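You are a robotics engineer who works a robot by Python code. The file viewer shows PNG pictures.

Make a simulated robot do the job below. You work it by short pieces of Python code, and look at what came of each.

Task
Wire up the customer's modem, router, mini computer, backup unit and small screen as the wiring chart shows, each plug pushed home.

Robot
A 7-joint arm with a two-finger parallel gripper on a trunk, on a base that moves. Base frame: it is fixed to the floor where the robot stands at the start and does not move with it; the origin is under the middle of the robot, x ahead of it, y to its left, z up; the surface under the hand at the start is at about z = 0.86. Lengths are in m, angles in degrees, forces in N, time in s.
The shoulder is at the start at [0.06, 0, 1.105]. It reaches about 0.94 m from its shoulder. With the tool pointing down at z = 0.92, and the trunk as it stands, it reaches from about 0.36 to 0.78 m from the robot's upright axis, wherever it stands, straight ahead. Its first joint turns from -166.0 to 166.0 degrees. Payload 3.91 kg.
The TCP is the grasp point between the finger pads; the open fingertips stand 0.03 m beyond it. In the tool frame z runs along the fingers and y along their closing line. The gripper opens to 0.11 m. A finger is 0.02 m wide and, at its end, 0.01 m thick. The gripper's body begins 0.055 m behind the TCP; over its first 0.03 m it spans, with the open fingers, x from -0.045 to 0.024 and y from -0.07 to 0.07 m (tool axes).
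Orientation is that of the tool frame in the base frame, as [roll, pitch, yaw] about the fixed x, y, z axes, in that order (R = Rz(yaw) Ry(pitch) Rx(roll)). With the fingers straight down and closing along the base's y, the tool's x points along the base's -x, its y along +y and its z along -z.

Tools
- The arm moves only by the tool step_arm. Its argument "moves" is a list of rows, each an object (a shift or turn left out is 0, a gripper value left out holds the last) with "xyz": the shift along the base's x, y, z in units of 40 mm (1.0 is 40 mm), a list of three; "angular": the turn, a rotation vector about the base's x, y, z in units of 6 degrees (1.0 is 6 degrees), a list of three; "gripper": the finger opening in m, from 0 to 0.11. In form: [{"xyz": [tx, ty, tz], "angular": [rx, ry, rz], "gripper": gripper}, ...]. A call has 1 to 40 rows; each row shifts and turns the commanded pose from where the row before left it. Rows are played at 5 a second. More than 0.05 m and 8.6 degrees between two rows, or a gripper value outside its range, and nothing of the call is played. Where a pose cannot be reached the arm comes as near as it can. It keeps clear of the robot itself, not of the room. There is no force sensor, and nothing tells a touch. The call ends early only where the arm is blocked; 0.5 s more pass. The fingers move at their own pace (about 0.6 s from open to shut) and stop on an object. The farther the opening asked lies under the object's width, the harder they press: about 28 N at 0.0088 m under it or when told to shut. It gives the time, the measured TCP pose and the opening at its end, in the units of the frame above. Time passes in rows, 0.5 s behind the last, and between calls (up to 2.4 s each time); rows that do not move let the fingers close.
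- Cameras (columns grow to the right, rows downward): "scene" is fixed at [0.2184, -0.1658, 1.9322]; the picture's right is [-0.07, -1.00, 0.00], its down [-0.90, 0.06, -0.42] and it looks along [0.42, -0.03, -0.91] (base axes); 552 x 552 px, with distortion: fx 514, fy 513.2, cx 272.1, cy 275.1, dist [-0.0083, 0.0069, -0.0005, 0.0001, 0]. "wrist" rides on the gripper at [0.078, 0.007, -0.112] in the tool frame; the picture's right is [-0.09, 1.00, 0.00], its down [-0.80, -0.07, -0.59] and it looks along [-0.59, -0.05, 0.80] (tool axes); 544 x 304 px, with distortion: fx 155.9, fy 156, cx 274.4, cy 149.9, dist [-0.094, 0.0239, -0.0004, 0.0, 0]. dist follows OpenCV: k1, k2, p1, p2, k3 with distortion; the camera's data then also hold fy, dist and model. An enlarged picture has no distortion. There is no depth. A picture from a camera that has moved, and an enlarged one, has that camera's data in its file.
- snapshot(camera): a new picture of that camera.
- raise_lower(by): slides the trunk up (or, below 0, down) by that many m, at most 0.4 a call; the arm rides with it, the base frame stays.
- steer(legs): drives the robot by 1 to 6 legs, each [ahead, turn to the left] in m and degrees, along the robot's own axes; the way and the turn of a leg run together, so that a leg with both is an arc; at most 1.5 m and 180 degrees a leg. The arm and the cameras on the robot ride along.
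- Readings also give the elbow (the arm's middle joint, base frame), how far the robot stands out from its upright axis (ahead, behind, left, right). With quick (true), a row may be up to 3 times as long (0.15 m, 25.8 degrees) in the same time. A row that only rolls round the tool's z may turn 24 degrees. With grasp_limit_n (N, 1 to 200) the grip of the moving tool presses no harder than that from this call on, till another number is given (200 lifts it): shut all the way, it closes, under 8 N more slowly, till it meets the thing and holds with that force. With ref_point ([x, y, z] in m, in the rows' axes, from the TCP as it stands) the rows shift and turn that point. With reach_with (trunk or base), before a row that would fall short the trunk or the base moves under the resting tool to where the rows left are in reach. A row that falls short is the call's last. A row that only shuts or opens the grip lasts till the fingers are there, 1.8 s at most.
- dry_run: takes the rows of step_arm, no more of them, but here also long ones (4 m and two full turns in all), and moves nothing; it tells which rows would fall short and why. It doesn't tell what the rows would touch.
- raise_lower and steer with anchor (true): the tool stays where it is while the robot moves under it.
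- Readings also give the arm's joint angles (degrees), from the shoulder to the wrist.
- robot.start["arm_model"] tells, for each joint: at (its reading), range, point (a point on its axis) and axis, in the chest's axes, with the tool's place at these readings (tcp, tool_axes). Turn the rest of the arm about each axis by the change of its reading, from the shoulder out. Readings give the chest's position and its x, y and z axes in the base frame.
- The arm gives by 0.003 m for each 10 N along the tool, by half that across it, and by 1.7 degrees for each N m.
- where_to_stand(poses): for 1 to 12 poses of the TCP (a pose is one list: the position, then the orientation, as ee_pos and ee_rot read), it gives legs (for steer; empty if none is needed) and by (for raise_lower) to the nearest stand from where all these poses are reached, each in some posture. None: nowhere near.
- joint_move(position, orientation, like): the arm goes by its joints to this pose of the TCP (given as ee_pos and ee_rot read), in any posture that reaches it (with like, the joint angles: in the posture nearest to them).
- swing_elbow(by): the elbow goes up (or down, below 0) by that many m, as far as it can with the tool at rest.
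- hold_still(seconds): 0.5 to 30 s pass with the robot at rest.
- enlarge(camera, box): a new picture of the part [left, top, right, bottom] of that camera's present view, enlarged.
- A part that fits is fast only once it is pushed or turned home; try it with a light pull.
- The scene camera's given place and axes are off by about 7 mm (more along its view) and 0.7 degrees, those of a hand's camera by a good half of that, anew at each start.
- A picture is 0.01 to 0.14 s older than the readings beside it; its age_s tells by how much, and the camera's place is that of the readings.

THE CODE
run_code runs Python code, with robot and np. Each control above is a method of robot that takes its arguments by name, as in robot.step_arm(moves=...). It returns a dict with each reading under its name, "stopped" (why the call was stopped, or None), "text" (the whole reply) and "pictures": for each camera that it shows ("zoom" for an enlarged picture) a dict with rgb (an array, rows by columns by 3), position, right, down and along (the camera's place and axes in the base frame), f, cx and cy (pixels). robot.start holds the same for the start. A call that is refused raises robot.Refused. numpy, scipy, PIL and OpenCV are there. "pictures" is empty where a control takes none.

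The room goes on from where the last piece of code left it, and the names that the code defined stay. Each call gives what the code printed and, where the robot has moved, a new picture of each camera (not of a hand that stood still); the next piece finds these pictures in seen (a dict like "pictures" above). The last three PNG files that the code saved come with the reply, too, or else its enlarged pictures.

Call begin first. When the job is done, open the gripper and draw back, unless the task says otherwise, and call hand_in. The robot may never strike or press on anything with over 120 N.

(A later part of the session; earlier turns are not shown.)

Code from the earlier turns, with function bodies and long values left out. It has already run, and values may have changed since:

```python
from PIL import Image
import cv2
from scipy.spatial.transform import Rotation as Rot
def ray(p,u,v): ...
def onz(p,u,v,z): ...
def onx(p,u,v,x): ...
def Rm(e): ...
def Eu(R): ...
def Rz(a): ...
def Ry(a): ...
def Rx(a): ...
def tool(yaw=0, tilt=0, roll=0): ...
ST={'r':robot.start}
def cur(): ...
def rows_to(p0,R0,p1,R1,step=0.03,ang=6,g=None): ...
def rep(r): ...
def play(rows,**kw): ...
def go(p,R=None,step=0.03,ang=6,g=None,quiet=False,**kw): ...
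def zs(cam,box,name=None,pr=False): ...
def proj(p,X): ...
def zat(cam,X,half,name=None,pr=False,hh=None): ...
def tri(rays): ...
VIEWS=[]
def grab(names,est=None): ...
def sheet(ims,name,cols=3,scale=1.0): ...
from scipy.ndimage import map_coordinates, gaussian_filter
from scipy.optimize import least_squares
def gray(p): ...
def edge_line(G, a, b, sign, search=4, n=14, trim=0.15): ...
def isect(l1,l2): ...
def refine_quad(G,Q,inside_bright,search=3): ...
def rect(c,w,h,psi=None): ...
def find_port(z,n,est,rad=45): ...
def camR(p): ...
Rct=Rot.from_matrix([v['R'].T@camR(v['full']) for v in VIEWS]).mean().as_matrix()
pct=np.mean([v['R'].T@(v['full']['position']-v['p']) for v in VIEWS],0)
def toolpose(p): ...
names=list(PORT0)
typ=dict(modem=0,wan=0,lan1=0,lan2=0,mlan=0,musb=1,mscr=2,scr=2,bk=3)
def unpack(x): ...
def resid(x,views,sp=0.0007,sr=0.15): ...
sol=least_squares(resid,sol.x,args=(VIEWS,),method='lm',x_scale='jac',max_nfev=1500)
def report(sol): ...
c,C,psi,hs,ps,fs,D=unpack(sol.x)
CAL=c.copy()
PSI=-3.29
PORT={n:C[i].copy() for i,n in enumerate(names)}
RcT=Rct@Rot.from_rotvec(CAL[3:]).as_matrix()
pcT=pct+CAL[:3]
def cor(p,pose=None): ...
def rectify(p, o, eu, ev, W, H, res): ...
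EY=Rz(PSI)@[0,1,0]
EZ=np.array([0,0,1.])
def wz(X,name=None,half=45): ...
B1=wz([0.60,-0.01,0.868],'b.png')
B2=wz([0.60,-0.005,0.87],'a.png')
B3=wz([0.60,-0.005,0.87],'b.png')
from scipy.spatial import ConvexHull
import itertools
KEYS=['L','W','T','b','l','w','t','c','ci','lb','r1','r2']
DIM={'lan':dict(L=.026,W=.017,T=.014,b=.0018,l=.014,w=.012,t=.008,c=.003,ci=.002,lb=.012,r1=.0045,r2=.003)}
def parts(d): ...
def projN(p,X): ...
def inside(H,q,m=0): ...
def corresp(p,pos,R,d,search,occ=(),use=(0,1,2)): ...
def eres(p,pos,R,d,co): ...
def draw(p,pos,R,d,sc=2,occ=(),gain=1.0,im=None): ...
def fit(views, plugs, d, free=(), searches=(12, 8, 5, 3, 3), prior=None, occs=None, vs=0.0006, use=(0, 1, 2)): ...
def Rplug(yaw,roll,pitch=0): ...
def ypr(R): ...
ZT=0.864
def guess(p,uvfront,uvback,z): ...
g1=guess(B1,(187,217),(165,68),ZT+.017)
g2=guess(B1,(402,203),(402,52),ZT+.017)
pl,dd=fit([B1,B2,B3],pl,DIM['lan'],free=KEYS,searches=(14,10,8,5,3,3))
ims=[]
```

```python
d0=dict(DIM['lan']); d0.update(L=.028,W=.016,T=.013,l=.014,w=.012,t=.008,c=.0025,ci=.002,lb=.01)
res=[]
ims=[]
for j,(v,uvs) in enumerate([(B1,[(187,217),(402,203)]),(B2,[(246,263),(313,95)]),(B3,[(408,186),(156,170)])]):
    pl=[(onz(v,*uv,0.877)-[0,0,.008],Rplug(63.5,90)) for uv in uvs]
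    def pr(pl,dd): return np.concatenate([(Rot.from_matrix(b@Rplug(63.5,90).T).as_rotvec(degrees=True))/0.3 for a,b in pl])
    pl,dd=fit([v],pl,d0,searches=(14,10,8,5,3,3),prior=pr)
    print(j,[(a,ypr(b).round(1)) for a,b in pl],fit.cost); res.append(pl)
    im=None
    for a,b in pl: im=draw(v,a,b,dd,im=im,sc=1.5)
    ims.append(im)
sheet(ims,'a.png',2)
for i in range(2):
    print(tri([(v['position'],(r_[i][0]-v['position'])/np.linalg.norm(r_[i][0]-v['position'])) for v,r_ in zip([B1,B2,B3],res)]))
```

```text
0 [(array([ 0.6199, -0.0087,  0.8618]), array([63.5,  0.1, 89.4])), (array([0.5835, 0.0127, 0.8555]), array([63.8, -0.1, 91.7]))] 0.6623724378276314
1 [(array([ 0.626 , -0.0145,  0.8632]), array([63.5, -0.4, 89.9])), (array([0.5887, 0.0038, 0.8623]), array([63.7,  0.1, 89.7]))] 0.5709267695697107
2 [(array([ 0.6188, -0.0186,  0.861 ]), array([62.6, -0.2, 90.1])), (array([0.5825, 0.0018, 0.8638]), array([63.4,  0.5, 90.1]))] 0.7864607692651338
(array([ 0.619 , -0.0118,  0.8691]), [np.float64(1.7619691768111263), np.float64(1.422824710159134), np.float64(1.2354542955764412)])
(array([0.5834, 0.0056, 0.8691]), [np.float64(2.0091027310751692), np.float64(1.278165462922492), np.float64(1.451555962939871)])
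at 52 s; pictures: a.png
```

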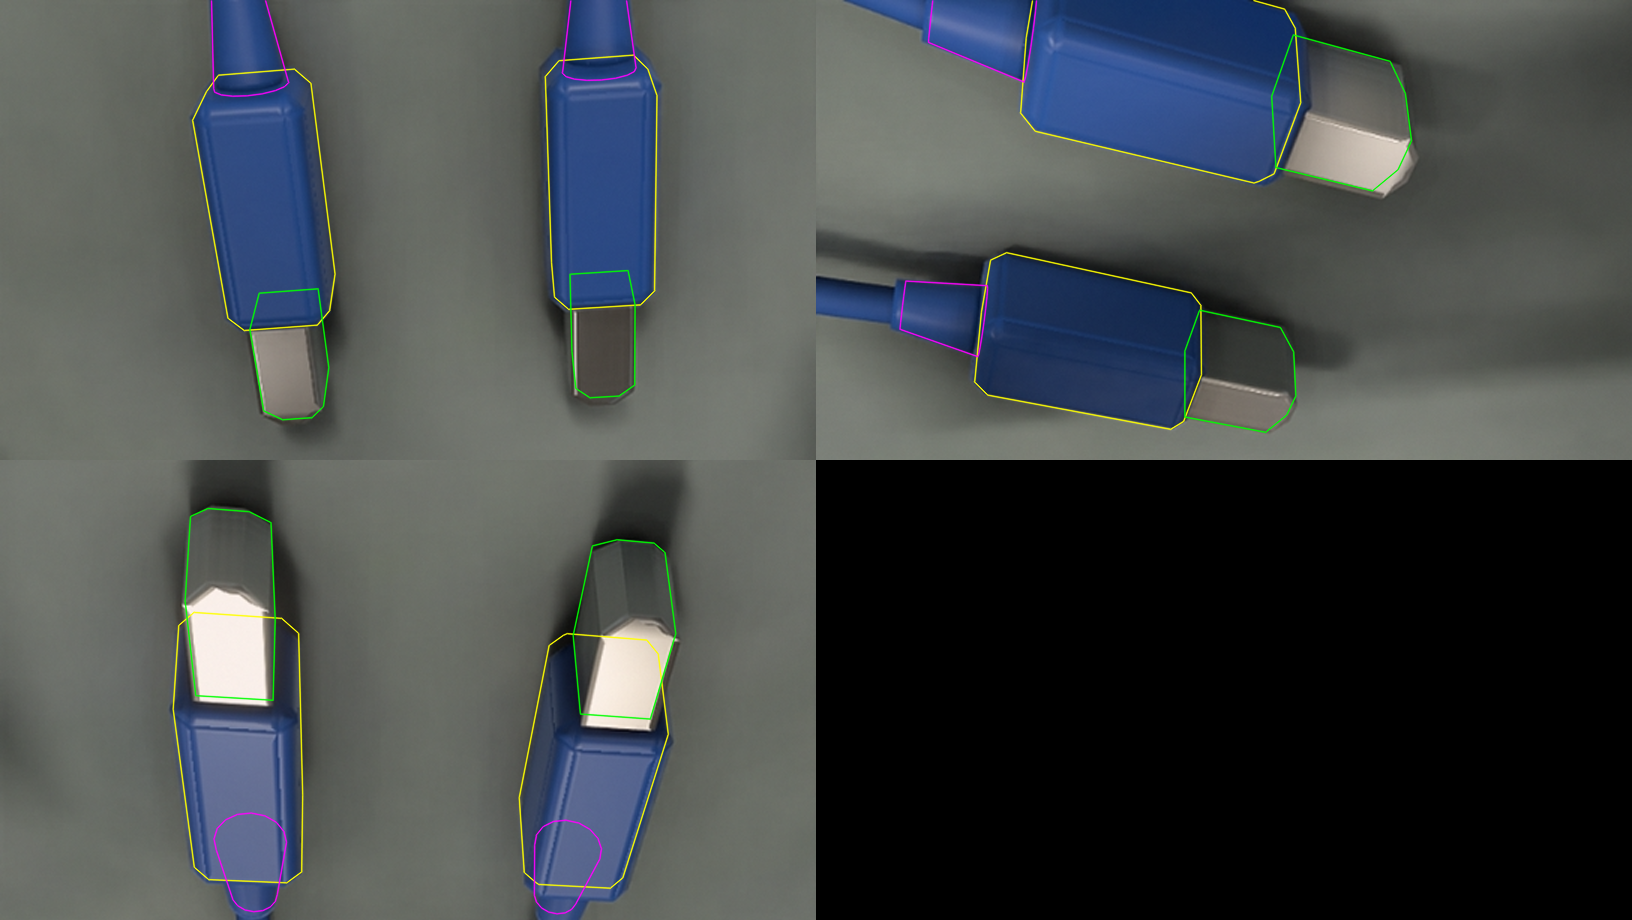

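```python
r=go([0.58,-0.02,0.96],tool(-40,15))
r=go([0.58,0.04,0.96],tool(0,10))
def fingerbox(tp,R,g,th=0.01,z0=-0.055,z1=0.03,hw=0.01):
    return [np.array([tp+R@[sx*hw,s*(g/2+t),z] for sx in(-1,1) for t in(0,th) for z in(z0,z1)]) for s in(-1,1)]
ims=[];FV=[]
for g in (0.11,0.03):
    r=play([{'gripper':g}]*3); rep(r)
    tp,R=toolpose(robot.snapshot(camera='wrist')['pictures']['wrist'])
    for s in ((-1,1) if g>0.1 else (0,)):
        z=wz(tp+R@[0,s*g/2,0.02]); FV.append((z,r['gripper_width']))
        im=cv2.resize(np.clip(z['rgb']*1.5,0,255).astype(np.uint8),None,fx=1.5,fy=1.5,interpolation=cv2.INTER_CUBIC)
        for F in fingerbox(z['tp'],z['tR'],r['gripper_width']):
            u=projN(z,F)
            for i in range(8):
                for j in range(i):
                    if bin(i^j).count('1')==1: cv2.line(im,tuple(np.round(((u[i]+.5)*1.5-.5)*16).astype(int).tolist()),tuple(np.round(((u[j]+.5)*1.5-.5)*16).astype(int).tolist()),(255,255,0),1,cv2.LINE_AA,4)
        ims.append(im)
sheet(ims,'a.png',2)
```

```text
t 54.8 pos [0.5794, -0.0189, 0.9609] rot [179.8, 15.1, 139.8] w 0.11 q [-13.0, 21.2, -14.2, 104.1, -6.5, 43.9, 44.7] stop None
   err mm [-0.6  1.1  0.9] deg [ 0.0833 -0.2009 -0.1481]
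t 56.7 pos [0.5805, 0.0385, 0.96] rot [-179.9, 9.5, -179.6] w 0.11 q [-4.6, 21.7, -0.2, 101.9, -0.9, 46.9, 4.6] stop None
   err mm [ 0.5 -1.5  0. ] deg [-0.1003  0.4997  0.3831]
t 57.5 pos [0.5805, 0.0386, 0.9599] rot [180.0, 9.6, -179.8] w 0.11 q [-4.6, 21.6, -0.2, 101.9, -0.9, 46.9, 4.8] stop None
t 58.7 pos [0.5806, 0.0388, 0.9597] rot [180.0, 9.6, -179.8] w 0.0305 q [-4.7, 21.7, -0.2, 101.9, -1.0, 46.9, 4.8] stop None
at 59 s; pictures: scene, wrist, a.png
```

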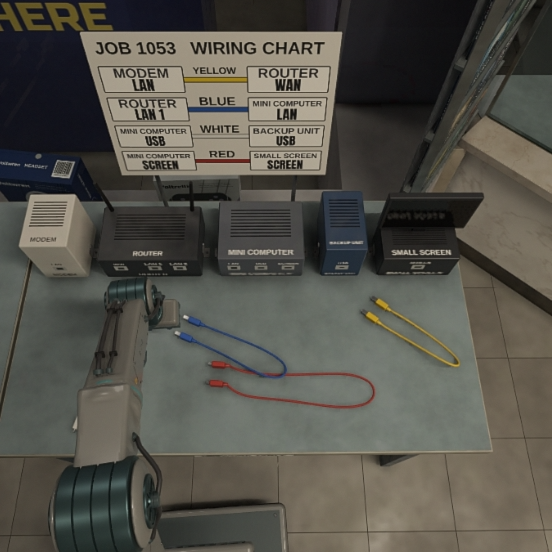

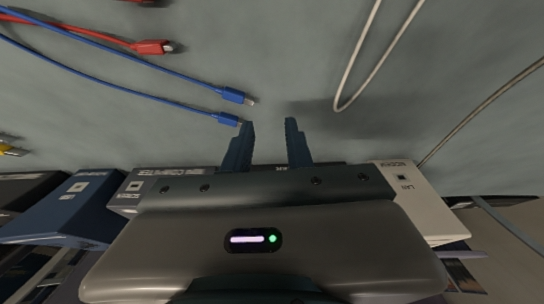

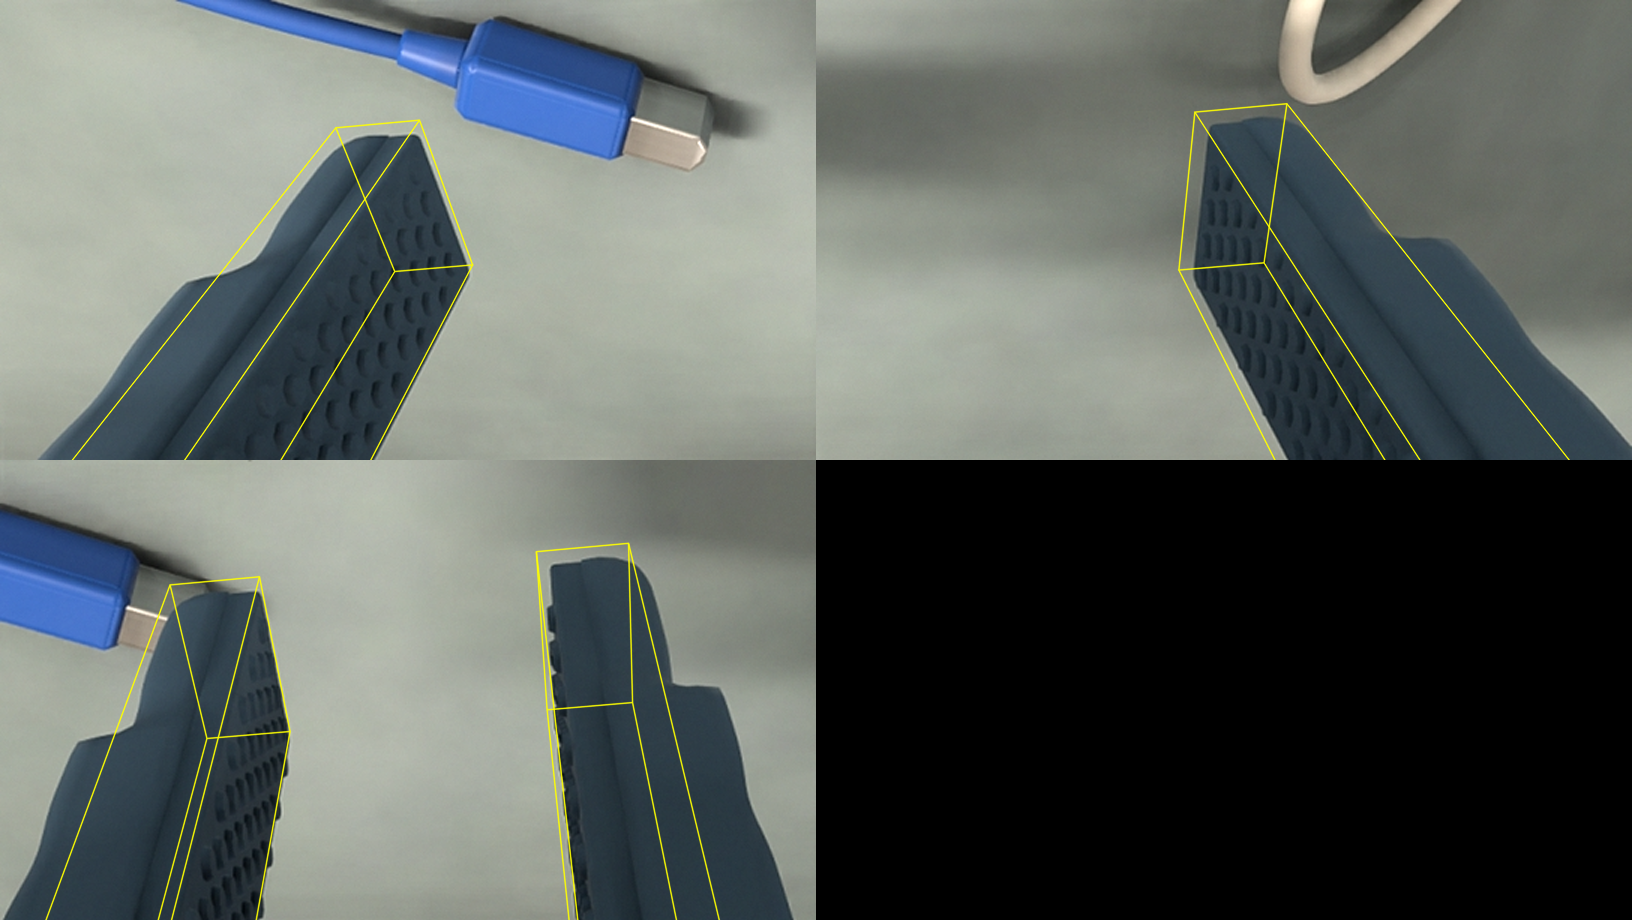

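```python
FO=[(0,1,-1,(419,135)),(0,-1,-1,(470,269)),(1,1,1,(394,125)),(1,-1,1,(378,280)),(2,1,-1,(260,132)),(2,-1,-1,(289,276)),(2,1,1,(550,106))]
PB=[(v['tp'],v['tR'],v,[projN(v,r_[i][0][None])[0] for i in range(2)]) for v,r_ in zip([B1,B2,B3],res)]
n0=len(sol.x)
def resid2(x):
    r=[resid(x[:n0],VIEWS,0.00055,0.06)]; c=x[:6]
    Rc=Rct@Rot.from_rotvec(c[3:]).as_matrix(); pc=pct+c[:3]
    hw,e,zt=x[n0:n0+3]
    for k,sx,sy,uv in FO:
        z,g=FV[k]; X=(np.array([sx*hw,sy*(g/2+e),zt])-pc)@Rc
        r.append((X[:2]/X[2]*z['f']+[z['cx'],z['cy']]-((np.array(uv)+.5)/1.5-.5))/1.5)
    r.append([(zt-0.03)/0.0005,(hw-.01)/.001,e/.0007])
    Q=x[n0+3:n0+9].reshape(2,3); Dd=x[n0+9:].reshape(3,3)
    for (tp,R,z,uvs),d in zip(PB,Dd):
        X=(Q-(tp+d+R@pc))@(R@Rc)
        r.append(((X[:,:2]/X[:,2:]*z['f']+[z['cx'],z['cy']]-np.array(uvs))/2).ravel()); r.append(d/0.0006)
    return np.concatenate(r)
x2=np.concatenate([sol.x,[.01,0,.03],[0.619,-0.0118,0.8691,0.5834,0.0056,0.8691],np.zeros(9)])
sol2=least_squares(resid2,x2,method='lm',x_scale='jac',max_nfev=1500)
c,C,psi,hs,ps,fs,D=unpack(sol2.x[:n0]); print(c[:3]*1000,np.degrees(c[3:]),C,psi,sol2.x[n0:]*1000,sol2.fun[-38:].round(1),D[:,:3].std(0),sep='\n')
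CAL=c.copy(); PSI=float(psi.mean()); PORT={n:C[i].copy() for i,n in enumerate(names)}
RcT=Rct@Rot.from_rotvec(CAL[3:]).as_matrix(); pcT=pct+CAL[:3]
EX=Rz(PSI)@[1,0,0]; EY=Rz(PSI)@[0,1,0]
```

```text
[-2.4433  4.7665  1.8307]
[-0.1996 -0.2054  0.4852]
[[ 0.7401  0.266   0.908 ]
 [ 0.7326  0.1314  0.908 ]
 [ 0.7284  0.0566  0.908 ]
 [ 0.7252  0.0017  0.908 ]
 [ 0.7184 -0.1179  0.908 ]
 [ 0.715  -0.1778  0.908 ]
 [ 0.7116 -0.2376  0.908 ]
 [ 0.7048 -0.3572  0.908 ]
 [ 0.695  -0.5267  0.9081]]
[-3.3096 -3.3046 -3.2801 -3.2679 -3.3196]
[  9.4884   0.7069  29.6891 618.9093 -12.4438 867.4488 583.2181   5.0754 867.5439   0.646   -0.8882  -0.1984  -0.1475   1.2373  -0.4233  -0.4985  -0.3491
   0.6217]
[ 0.1 -0.3 -0.   1.1 -0.3  0.3 -0.5 -2.  -0.1 -0.1 -0.   1.   0.1 -0.2 -0.6 -0.5  1.  -0.4  0.4 -0.7 -0.9  1.1 -1.5 -0.3  0.3 -1.   0.8  0.3 -0.2  2.1 -0.7
  0.3  0.6 -0.5  0.1 -0.8 -0.6  1. ]
[0.0006 0.0006 0.0006]
at 59 s; pictures: none, as the robot has not moved
```

```python
ZT=0.860
def hd(yaw): return np.array([np.cos(np.radians(yaw)),np.sin(np.radians(yaw)),0])
def rel(ds,g=None,**kw):
    rows=[{'xyz':(np.array(d,float)/0.04).tolist()} for d in ds]
    if g is not None:
        for x in rows: x['gripper']=g
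    r=play(rows,**kw); return r
def campose():
    return toolpose(robot.snapshot(camera='wrist')['pictures']['wrist'])
yaw=63.6; cb=np.array([0.5832,0.0051,0])-0.0135*hd(yaw); left=hd(yaw+90)
g=0.045
tgt=cb+left*(-0.011+g/2); tgt[2]=ZT+0.012+0.03
r=go(tgt+[0,0,0.035],tool(yaw,0),g=g)
r=go(tgt,tool(yaw,0),step=0.01)
print(campose()[0]-tgt)
z=wz(cb+[0,0,0.87],'a.png')
```

```text
t 61.4 pos [0.5671, -0.0029, 0.9364] rot [-179.8, 0.0, -116.2] w 0.0454 q [9.9, 25.9, 12.6, 99.6, -6.8, 54.9, -58.3] stop None
   err mm [ 0.2033 -1.0212 -0.6   ] deg [-0.0886 -0.1793  0.2   ]
t 62.6 pos [0.5657, -0.0014, 0.9008] rot [-179.7, 0.0, -116.5] w 0.0454 q [9.4, 28.5, 12.1, 101.8, -7.6, 50.2, -57.3] stop None
   err mm [-1.1967  0.4788 -1.2   ] deg [-0.1336 -0.2686 -0.1   ]
[-0.0004  0.0001 -0.0005]
at 63 s; pictures: scene, wrist, a.png
```

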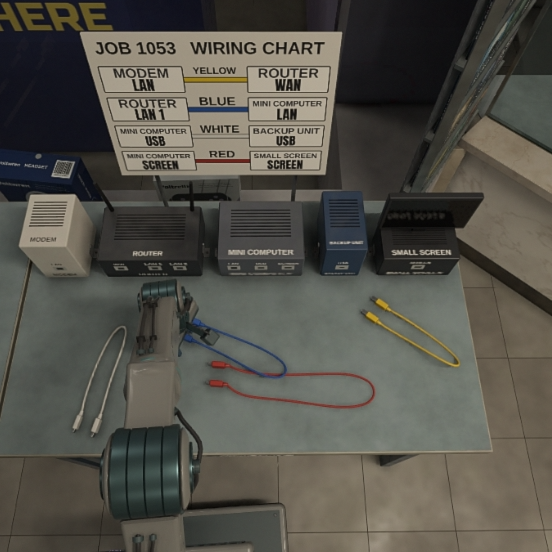

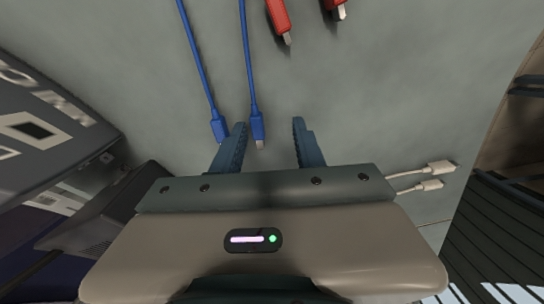

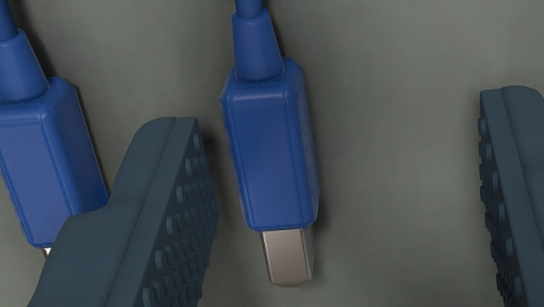

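```python
def arc(T,h,a1,n,dirv):
    r=np.hypot(T,h); a=np.linspace(-np.arctan2(T,h),np.radians(a1),n+1)
    pts=np.array([r*np.sin(x)*dirv+r*np.cos(x)*EZ for x in a]); return list(np.diff(pts,axis=0))
ds=[left*0.002,left*0.002]+arc(0.013,0.012,-15,5,left)
r=rel(ds); rep(r)
z1=wz(cb+[0,0,0.87],'a.png')
r=rel([left*0.002]*5); rep(r)
z2=wz(cb+[0,0,0.87],'b.png')
```

```text
t 64.2 pos [0.556, 0.0047, 0.9068] rot [-179.7, 0.0, -116.5] w 0.0454 q [9.1, 26.7, 12.4, 103.8, -7.4, 49.9, -56.8] stop None
t 65.5 pos [0.5462, 0.0083, 0.9074] rot [-179.8, 0.0, -116.5] w 0.0454 q [8.8, 25.6, 12.5, 105.7, -7.3, 49.2, -56.3] stop None
at 66 s; pictures: scene, wrist, a.png, b.png
```

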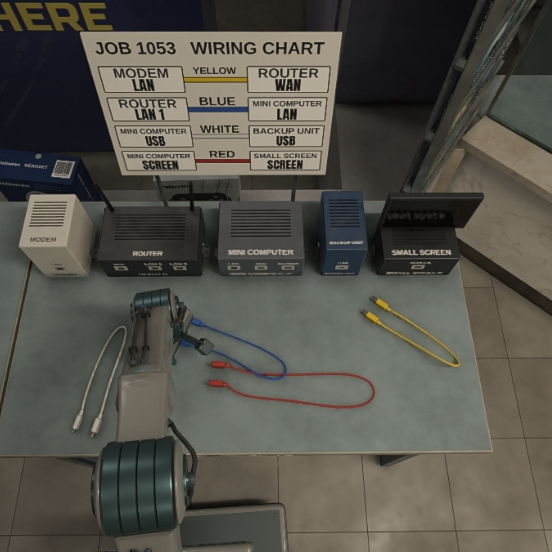

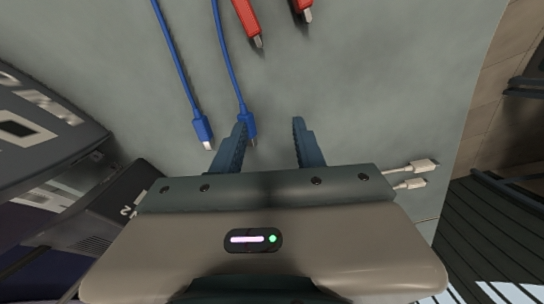

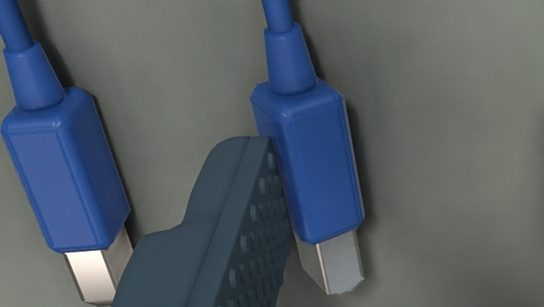

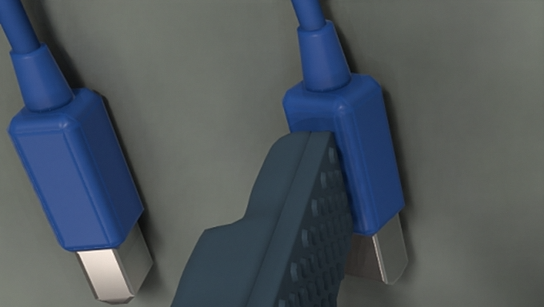

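```python
DIM['lan'].update(L=.028,W=.016,T=.0125,b=.0017,l=.0135,w=.0118,t=.0078,c=.0025,ci=.002,lb=.01,r1=.004,r2=.003)
r=rel([left*0.0015-EZ*0.001]*4); rep(r)
z3=wz(cb+[0,0,0.87]+left*0.01)
r=rel([EZ*0.002]*4+[EZ*0.005]*2); rep(r)
z4=wz(cb+[0,0,0.87]+left*0.01)
sheet([z3['rgb'],z4['rgb']],'a.png',2,1.4)
```

```text
t 66.7 pos [0.5416, 0.0127, 0.9039] rot [-179.8, 0.0, -116.5] w 0.0454 q [8.6, 25.3, 12.6, 107.0, -7.3, 48.2, -55.8] stop None
t 68.2 pos [0.5396, 0.0125, 0.9206] rot [-179.8, 0.0, -116.5] w 0.0454 q [8.8, 23.8, 12.9, 105.9, -6.8, 50.7, -56.3] stop None
at 68 s; pictures: scene, wrist, a.png
```

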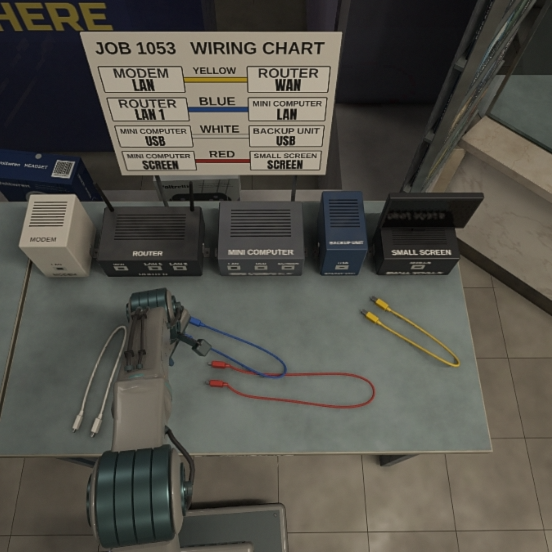

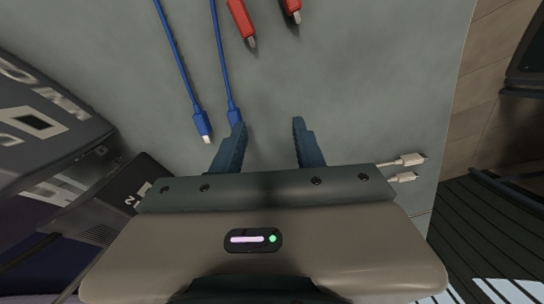

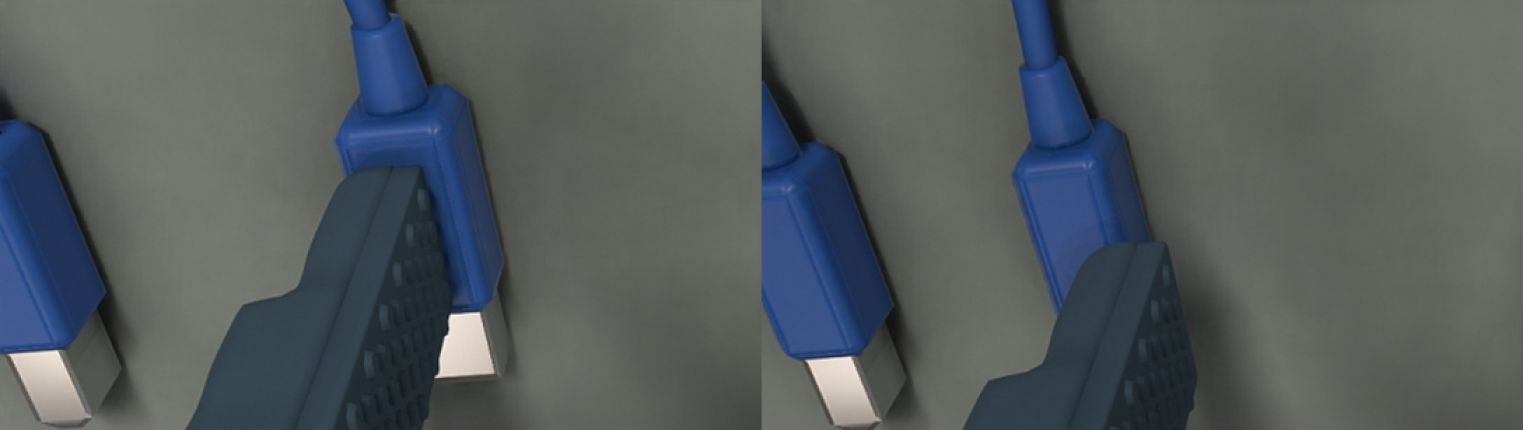

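```python
tgt=cb.copy(); tgt[2]=0.925
r=go(tgt,tool(yaw,0),g=0.035)
def locate(X,yaw,roll,d,name=None,half=45,zc=None,searches=(16,12,8,5,3),lock=True,view=None):
    z=view or wz(np.array(X)-0.008*hd(yaw),half=half)
    h=(d['W'] if abs(np.sin(np.radians(roll)))>0.7 else d['T'])/2
    zc=ZT+h if zc is None else zc
    best=None
    for dy in (0,-6,6):
      for dx,dl in ((0,0),(0.003,0),(-0.003,0),(0,0.003),(0,-0.003)):
        p0=np.array([X[0],X[1],zc])+dx*hd(yaw+90)+dl*hd(yaw); R0=Rplug(yaw+dy,roll)
        def pr(pl,dd):
            a,b=pl[0]; rv=Rot.from_matrix(b@R0.T).as_rotvec(degrees=True)
            return np.array([(a[2]-zc)/0.0002,rv[0]/(0.4 if lock else 5),rv[1]/(0.4 if lock else 5)])
        occ=[fingerbox(z['tp'],z['tR'],ST['r']['gripper_width'],0.014)]
        try: pl,_=fit([z],[(p0,R0)],d,searches=searches,prior=pr,occs=occ)
        except Exception as e: continue
        co=corresp(z,*pl[0],d,3,occ[0]); e=eres(z,*pl[0],d,co)/co[:,8]
        s=(co[:,8]*np.exp(-(e/1.2)**2)).sum()
        if best is None or s>best[0]: best=(s,pl[0])
        if dy==0 and dx==0 and dl==0 and s>75: break
      if best and best[0]>75: break
    a,b=best[1]; print('plug',a,ypr(b).round(1),'score',round(best[0]))
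    if name: Image.fromarray(draw(z,a,b,d,sc=1.6,gain=1.3)).save(name)
    return a,b
pa,Ra=locate([0.5832,0.0051],63.6,90,DIM['lan'],'a.png')
```

```text
t 68.9 pos [0.5786, -0.0081, 0.9256] rot [179.6, -0.2, -116.4] w 0.0352 q [10.1, 28.6, 12.3, 97.1, -7.2, 55.3, -58.7] stop None
   err mm [ 1.4026 -1.1079  0.6   ] deg [-0.0013  0.4472 -0.0007]
Traceback (most recent call last):
  File "code25", line 26, in <module>
    pa,Ra=locate([0.5832,0.0051],63.6,90,DIM['lan'],'a.png')
          ~~~~~~^^^^^^^^^^^^^^^^^^^^^^^^^^^^^^^^^^^^^^^^^^^^
  File "code25", line 5, in locate
    z=view or wz(np.array(X)-0.008*hd(yaw),half=half)
                 ~~~~~~~~~~~^~~~~~~~~~~~~~
ValueError: operands could not be broadcast together with shapes (2,) (3,)
at 69 s; pictures: scene, wrist
```

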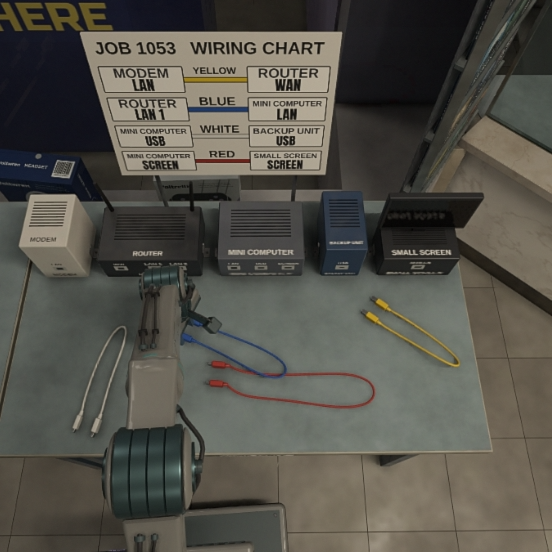

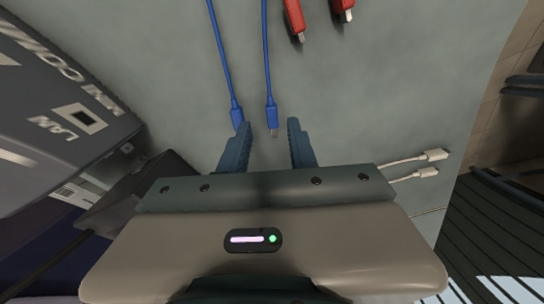

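```python
pa,Ra=locate([0.5832,0.0051,0.868],63.6,90,DIM['lan'],'a.png')
```

```text
plug [0.582  0.006  0.8676] [64.4  0.1 88.5] score 82
at 69 s; pictures: a.png
```

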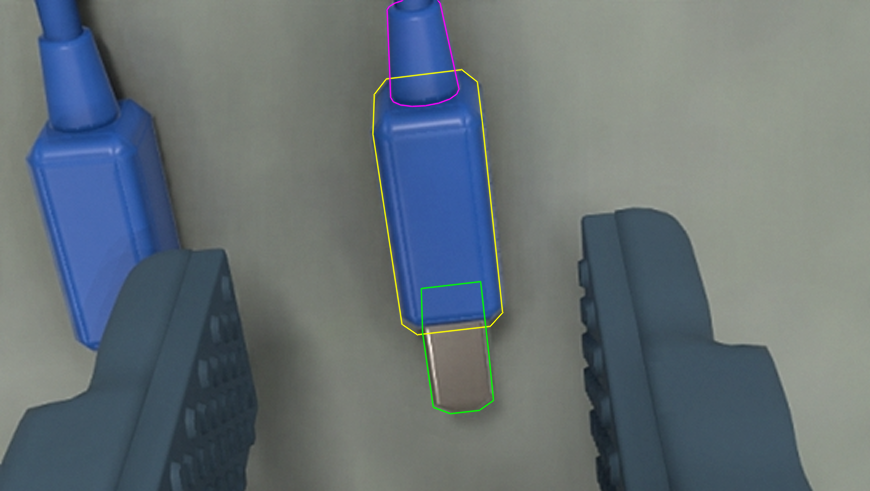

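```python
yaw=64.2; cb=pa-0.014*hd(yaw); tgt=cb.copy(); tgt[2]=ZT+0.003+0.03
r=go(tgt+[0,0,0.02],tool(yaw,0),g=0.026)
r=go(tgt,tool(yaw,0),step=0.01)
r=play([{'gripper':0.0}],grasp_limit_n=25); rep(r)
r=rel([EZ*0.01]*5); rep(r)
za=zs('scene',[150,280,310,440],'a.png')
```

```text
t 69.8 pos [0.5761, -0.0072, 0.9127] rot [-179.9, 0.5, -116.0] w 0.0264 q [10.3, 29.0, 12.5, 98.9, -7.1, 52.6, -59.1] stop None
   err mm [ 0.1943 -0.5463 -0.3   ] deg [ 0.4061 -0.3084 -0.2004]
t 70.6 pos [0.5756, -0.0062, 0.8936] rot [-179.7, 0.0, -116.0] w 0.0264 q [9.7, 30.5, 12.0, 100.1, -8.0, 50.0, -58.2] stop None
   err mm [-0.3057  0.4537  0.6   ] deg [-0.131  -0.2699 -0.2   ]
t 71.5 pos [0.5759, -0.0058, 0.8929] rot [-179.7, 0.0, -116.0] w 0.0119 q [9.7, 30.4, 12.0, 100.0, -8.0, 50.1, -58.2] stop None
t 73.0 pos [0.576, -0.0048, 0.9448] rot [-179.7, 0.0, -116.0] w 0.0118 q [10.2, 26.7, 12.7, 97.0, -6.9, 56.8, -59.1] stop None
at 73 s; pictures: scene, wrist, a.png
```

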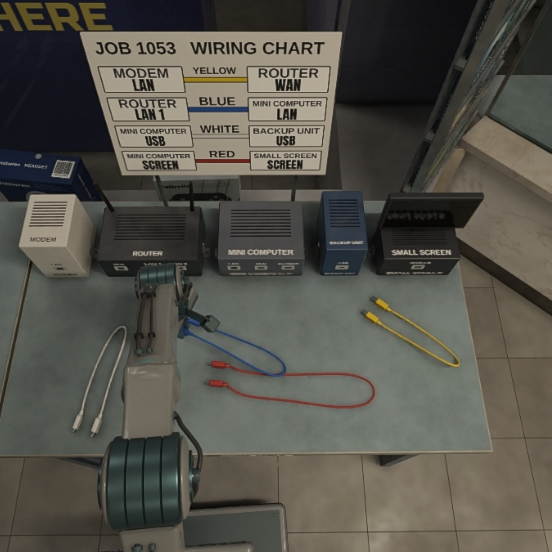

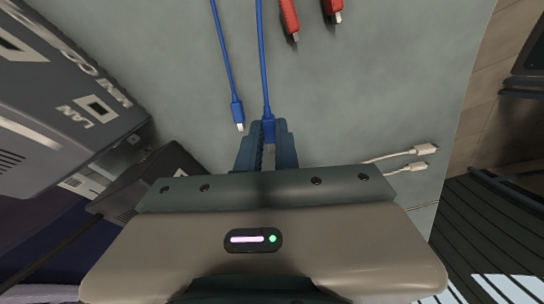

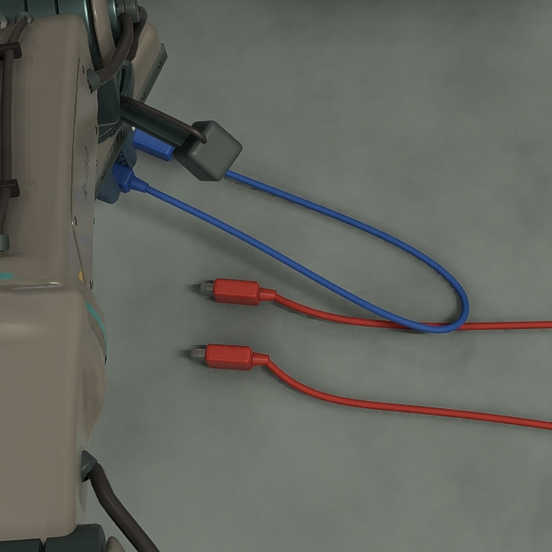

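```python
def gop(pt,R,off=(0,0,0.025),**kw):
    # move so that tool-frame point off gets to pt, turning about that point
    p0,R0=cur(); off=np.array(off,float); q0=p0+R0@off; pt=np.array(pt,float)
    step=kw.pop('step',0.02); ang=kw.pop('ang',5); g=kw.pop('g',None); quiet=kw.pop('quiet',False)
    rv=Rot.from_matrix(R@R0.T).as_rotvec(degrees=True)
    n=int(max(1,np.ceil(np.linalg.norm(pt-q0)/step),np.ceil(np.linalg.norm(rv)/ang))); rows=[]; pp=p0
    for i in range(1,n+1):
        Ri=Rot.from_rotvec(rv*i/n,degrees=True).as_matrix()@R0; pi=q0+(pt-q0)*i/n-Ri@off
        row={'xyz':((pi-pp)/0.04).tolist(),'angular':(rv/n/6).tolist()}; pp=pi
        if g is not None: row['gripper']=g
        rows.append(row)
    r=play(rows,**kw); p1,R1=cur()
    if not quiet: rep(r); print('   err mm',((p1+R1@off-pt)*1000).round(1),'deg',Rot.from_matrix(R1@R.T).as_rotvec(degrees=True).round(2))
    return r
r=gop([0.585,-0.011,0.925],tool(64,0,45))
za=zs('scene',[150,280,310,440],'a.png')
zb=wz([0.61,-0.025,0.868],'b.png',60)
```

```text
t 75.5 pos [0.6016, -0.0188, 0.9416] rot [134.7, 0.1, -115.8] w 0.0118 q [14.0, 56.4, 16.0, 53.9, 5.2, 112.4, -63.9] stop None
   err mm [ 0.6 -0.  -1. ] deg [0.22 0.23 0.2 ]
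at 76 s; pictures: scene, wrist, a.png, b.png
```

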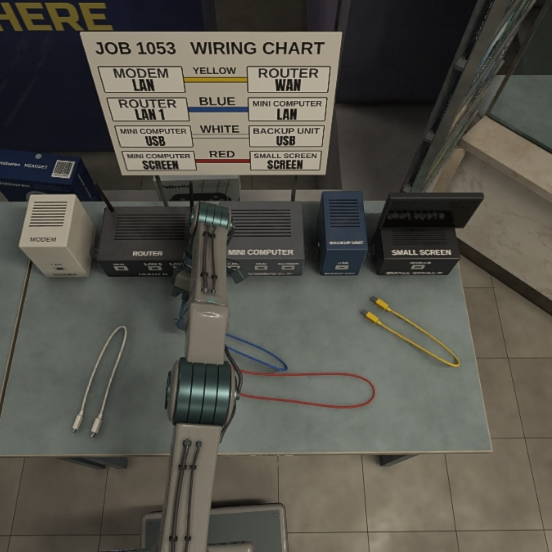

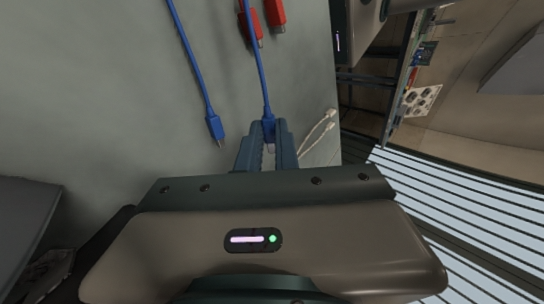

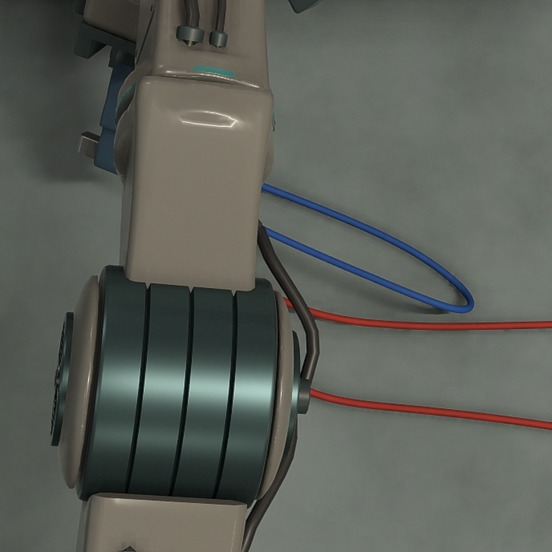

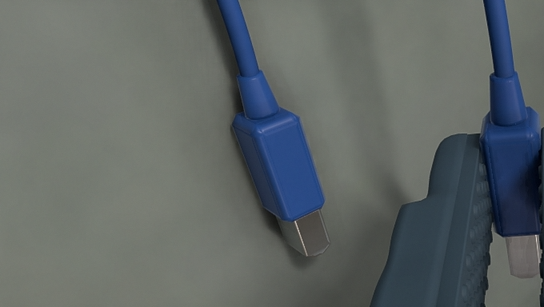

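```python
r=gop([0.57,0.01,0.93],tool(64,0,0))
r=gop([0.57,0.04,0.98],tool(64,0,0))
za=zs('scene',[130,270,310,450],'a.png')
r=gop([0.57,0.05,1.06],tool(64,0,0))
zb=zs('scene',[120,260,300,440],'b.png')
```

```text
t 78.0 pos [0.57, 0.0091, 0.9543] rot [-179.8, 0.2, -115.9] w 0.0118 q [9.2, 25.0, 13.3, 97.8, -6.5, 57.7, -57.7] stop None
   err mm [ 0.1 -0.9 -0.7] deg [ 0.09 -0.27  0.1 ]
t 79.1 pos [0.5709, 0.0413, 1.0054] rot [179.7, -0.2, -115.8] w 0.0118 q [6.3, 22.7, 14.3, 92.4, -6.1, 65.9, -54.6] stop None
   err mm [0.7 1.3 0.4] deg [-0.05  0.36  0.2 ]
t 80.5 pos [0.5684, 0.0485, 1.0859] rot [179.9, -0.2, -116.4] w 0.0118 q [5.5, 19.9, 14.8, 83.1, -5.2, 77.8, -54.0] stop None
   err mm [-1.7 -1.6  0.9] deg [-0.14  0.18 -0.4 ]
at 81 s; pictures: scene, wrist, a.png, b.png
```

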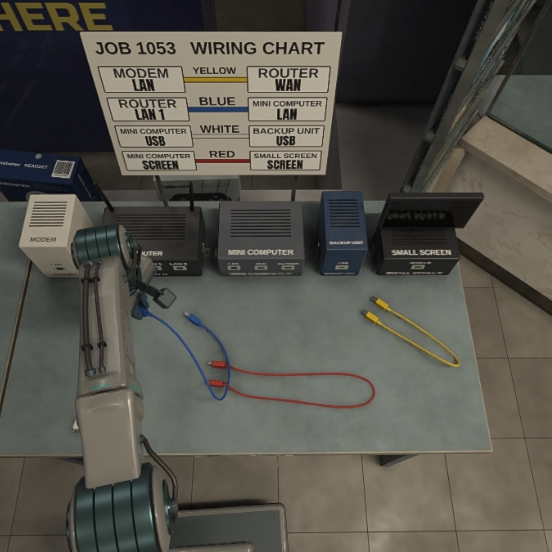

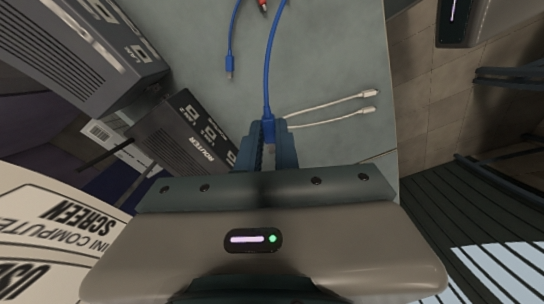

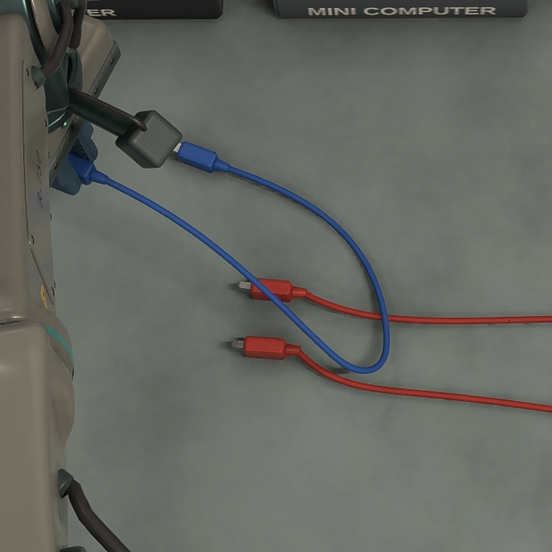

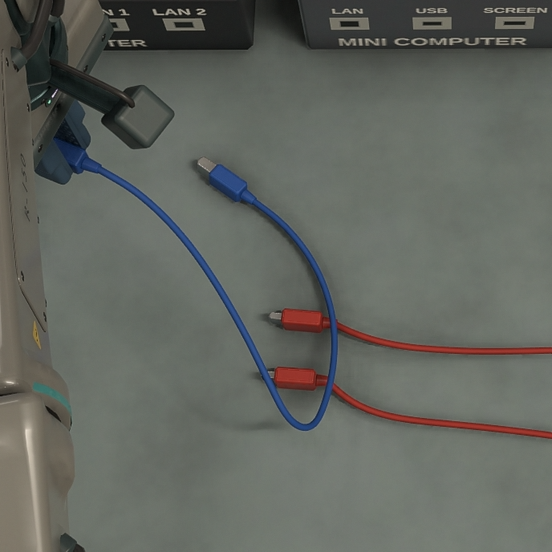

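```python
def path_rows(wps,off=(0,0,0.025),step=0.025,ang=6,start=None):
    p0,R0=start or cur(); off=np.array(off,float); q0=p0+R0@off; pp=p0; rows=[]
    for pt,R in wps:
        pt=np.array(pt,float); rv=Rot.from_matrix(R@R0.T).as_rotvec(degrees=True)
        n=int(max(1,np.ceil(np.linalg.norm(pt-q0)/step),np.ceil(np.linalg.norm(rv)/ang)))
        for i in range(1,n+1):
            Ri=Rot.from_rotvec(rv*i/n,degrees=True).as_matrix()@R0; pi=q0+(pt-q0)*i/n-Ri@off
            rows.append({'xyz':((pi-pp)/0.04).tolist(),'angular':(rv/n/6).tolist()}); pp=pi
        q0,R0=pt,R
    return rows
def dry(wps,**kw):
    r=robot.dry_run(moves=path_rows(wps,step=kw.pop('step',0.08),ang=kw.pop('ang',20),**kw)); print(r['text']); return r
dry([([0.56,0.03,1.15],tool(30,0,0)),([0.56,0.02,1.28],tool(0,0,90)),([0.50,0.02,1.1],tool(0,0,90)),([0.59,0.0,0.96],tool(0,0,90)),([0.59,-0.02,0.88],tool(0,0,55))])
```

```text
every row is in reach
at 81 s; pictures: scene, wrist
```

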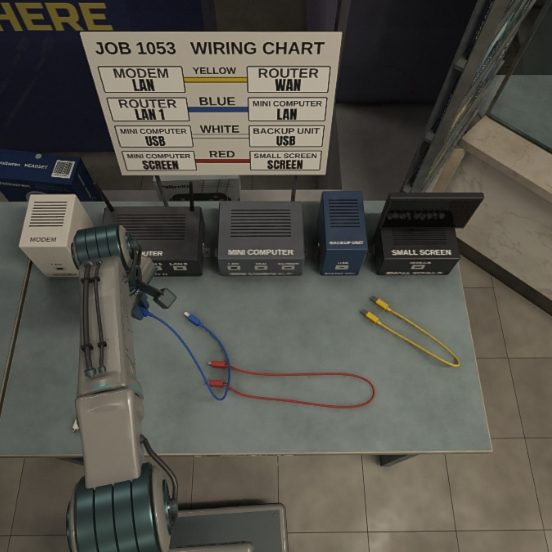

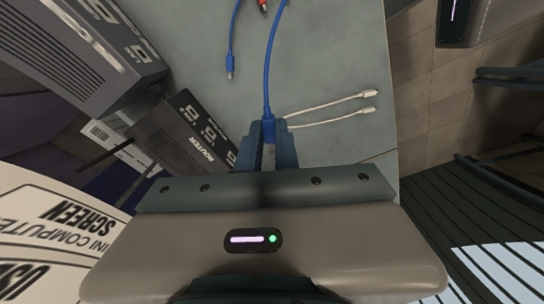

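```python
def via(wps,off=(0,0,0.025),step=0.02,ang=5,quiet=False,**kw):
    r=play(path_rows(wps,off,step,ang),**kw); p1,R1=cur(); pt,R=wps[-1]
    if not quiet: rep(r); print('   err mm',((p1+R1@np.array(off)-pt)*1000).round(1),'deg',Rot.from_matrix(R1@R.T).as_rotvec(degrees=True).round(2))
    return r
r=via([([0.58,0.03,1.15],tool(30,0,15))])
za=zs('scene',[80,230,300,450],'a.png')
r=via([([0.58,0.02,1.22],tool(0,0,60))])
zb=zs('scene',[80,230,300,450],'b.png')
```

```text
t 83.3 pos [0.5831, 0.0244, 1.1732] rot [165.2, 0.4, -150.0] w 0.0118 q [8.3, 26.6, 10.3, 59.5, 8.7, 101.2, -27.7] stop None
   err mm [ 0.1  0.  -1. ] deg [ 0.03 -0.45 -0.  ]
t 86.6 pos [0.5818, -0.0017, 1.2326] rot [120.2, -0.3, -179.8] w 0.0118 q [27.3, 26.5, 13.6, 65.9, 52.6, 102.4, -8.9] stop None
   err mm [ 1.7 -0.1  0. ] deg [-0.2  0.3  0.2]
at 87 s; pictures: scene, wrist, a.png, b.png
```

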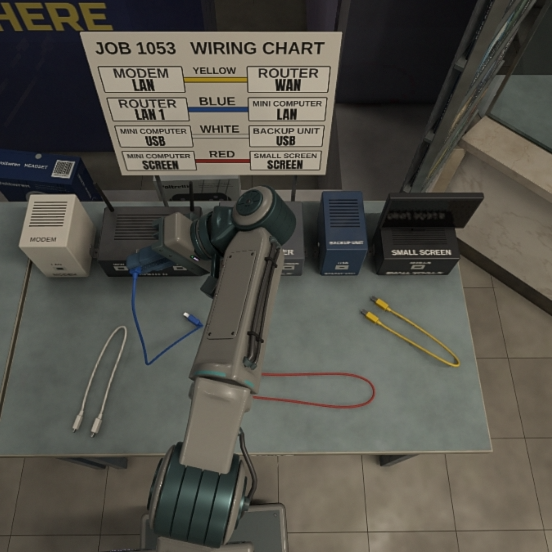

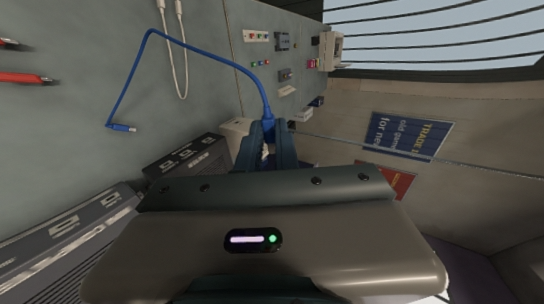

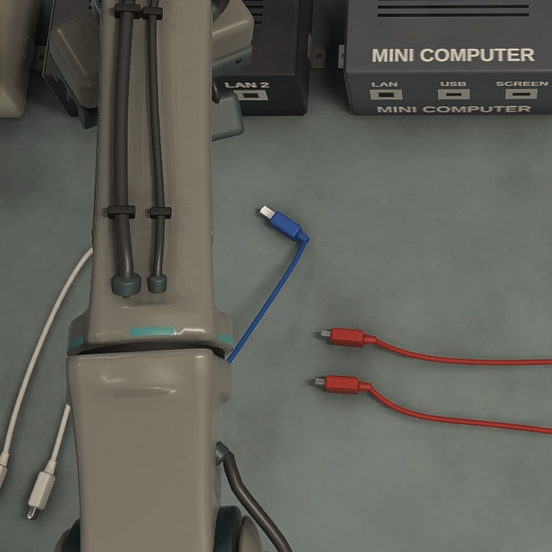

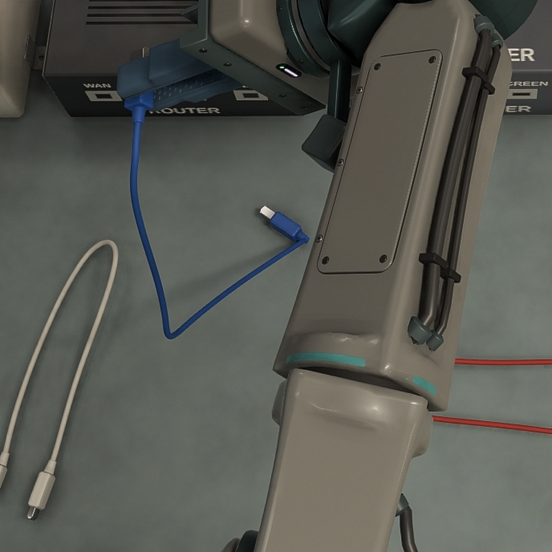

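```python
za=zs('scene',[150,275,242,367],'a.png')
zb=wz([0.61,-0.02,0.868],'b.png')
```

```text
at 87 s; pictures: a.png, b.png
```

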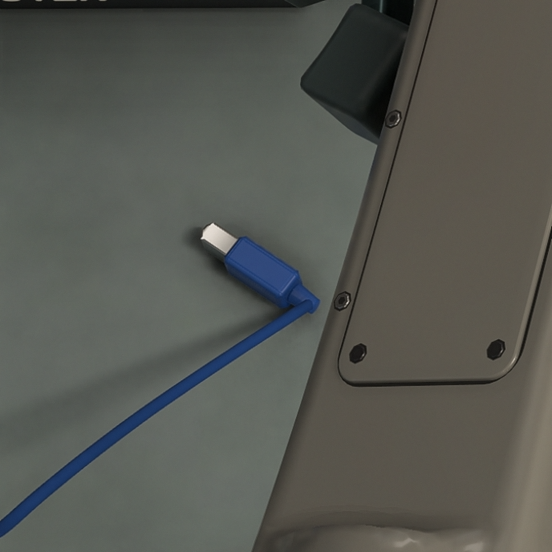

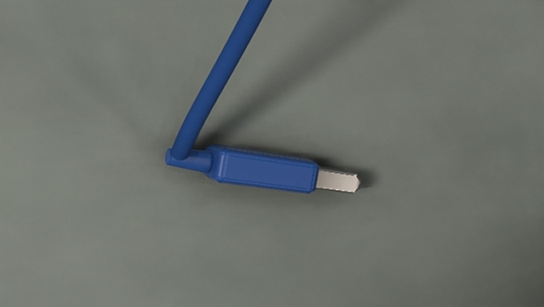

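```python
r=via([([0.58,0.05,1.12],tool(0,0,10)),([0.59,0.07,1.0],tool(0,0,0))])
za=zs('scene',[80,260,300,480],'a.png')
r=via([([0.60,0.07,0.90],tool(PSI,0,0)),([0.60,0.07,0.8685],tool(PSI,0,0))],step=0.012)
r=play([{'gripper':0.03}]); r=rel([EZ*0.01]*3); rep(r)
```

```text
t 90.5 pos [0.5876, 0.0697, 1.0239] rot [179.7, 0.3, -179.8] w 0.0118 q [-3.1, 24.3, 6.0, 86.1, -2.5, 69.5, 9.3] stop None
   err mm [-2.3 -0.2 -1.1] deg [ 0.3 -0.3  0.2]
t 93.3 pos [0.6009, 0.0694, 0.8942] rot [-179.8, 0.0, 176.8] w 0.0118 q [-4.3, 33.9, 4.4, 93.2, -3.4, 53.1, 13.1] stop None
   err mm [ 0.9 -0.7  0.7] deg [-0.2   0.01  0.1 ]
t 94.8 pos [0.5994, 0.0713, 0.9248] rot [-179.7, -0.2, 176.7] w 0.03 q [-4.3, 31.7, 4.5, 91.4, -3.1, 57.2, 13.1] stop None
at 95 s; pictures: scene, wrist, a.png
```

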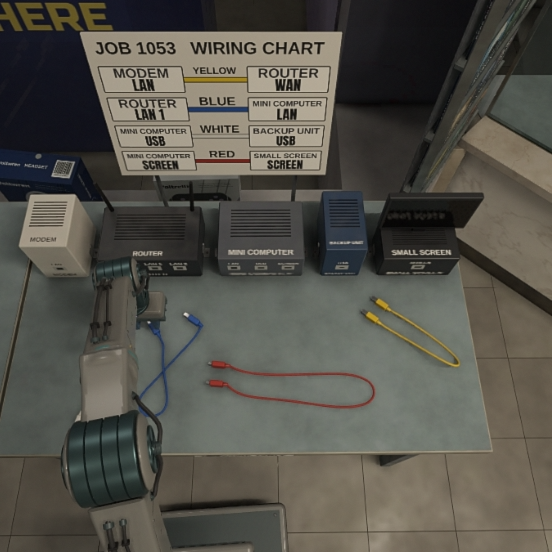

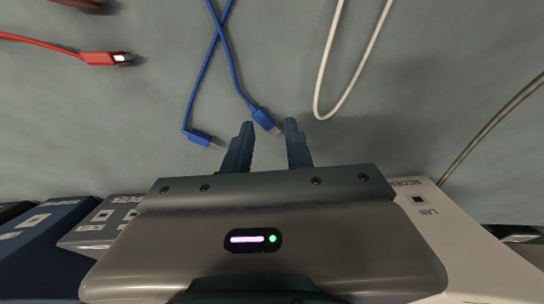

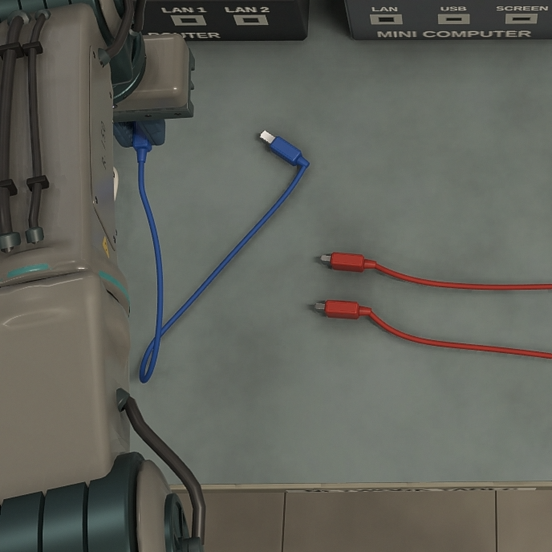

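```python
r=via([([0.60,0.05,0.93],tool(0,0,0))],g=0.05) if False else go([0.61,0.04,0.94],tool(0,0),g=0.09)
za=wz([0.60,0.07,0.868]); zb=wz([0.615,-0.02,0.868])
sheet([za['rgb'],zb['rgb']],'a.png',2,1.4)
r=go([0.50,0.27,1.02],tool(0,0))
zc=zs('scene',[80,270,280,470],'b.png')
```

```text
t 95.9 pos [0.6115, 0.0396, 0.9385] rot [179.8, -0.2, 179.9] w 0.0901 q [-0.5, 31.8, 5.0, 88.5, -2.8, 60.0, 6.3] stop None
   err mm [ 1.5 -0.4 -1.5] deg [ 0.2002  0.1998 -0.1003]
t 98.1 pos [0.4994, 0.2701, 1.0212] rot [180.0, 0.3, 179.9] w 0.0901 q [-23.9, 22.0, 10.2, 90.4, -4.3, 67.6, 35.1] stop None
   err mm [-0.6  0.1  1.2] deg [-0.0003 -0.3    -0.1   ]
at 98 s; pictures: scene, wrist, a.png, b.png
```

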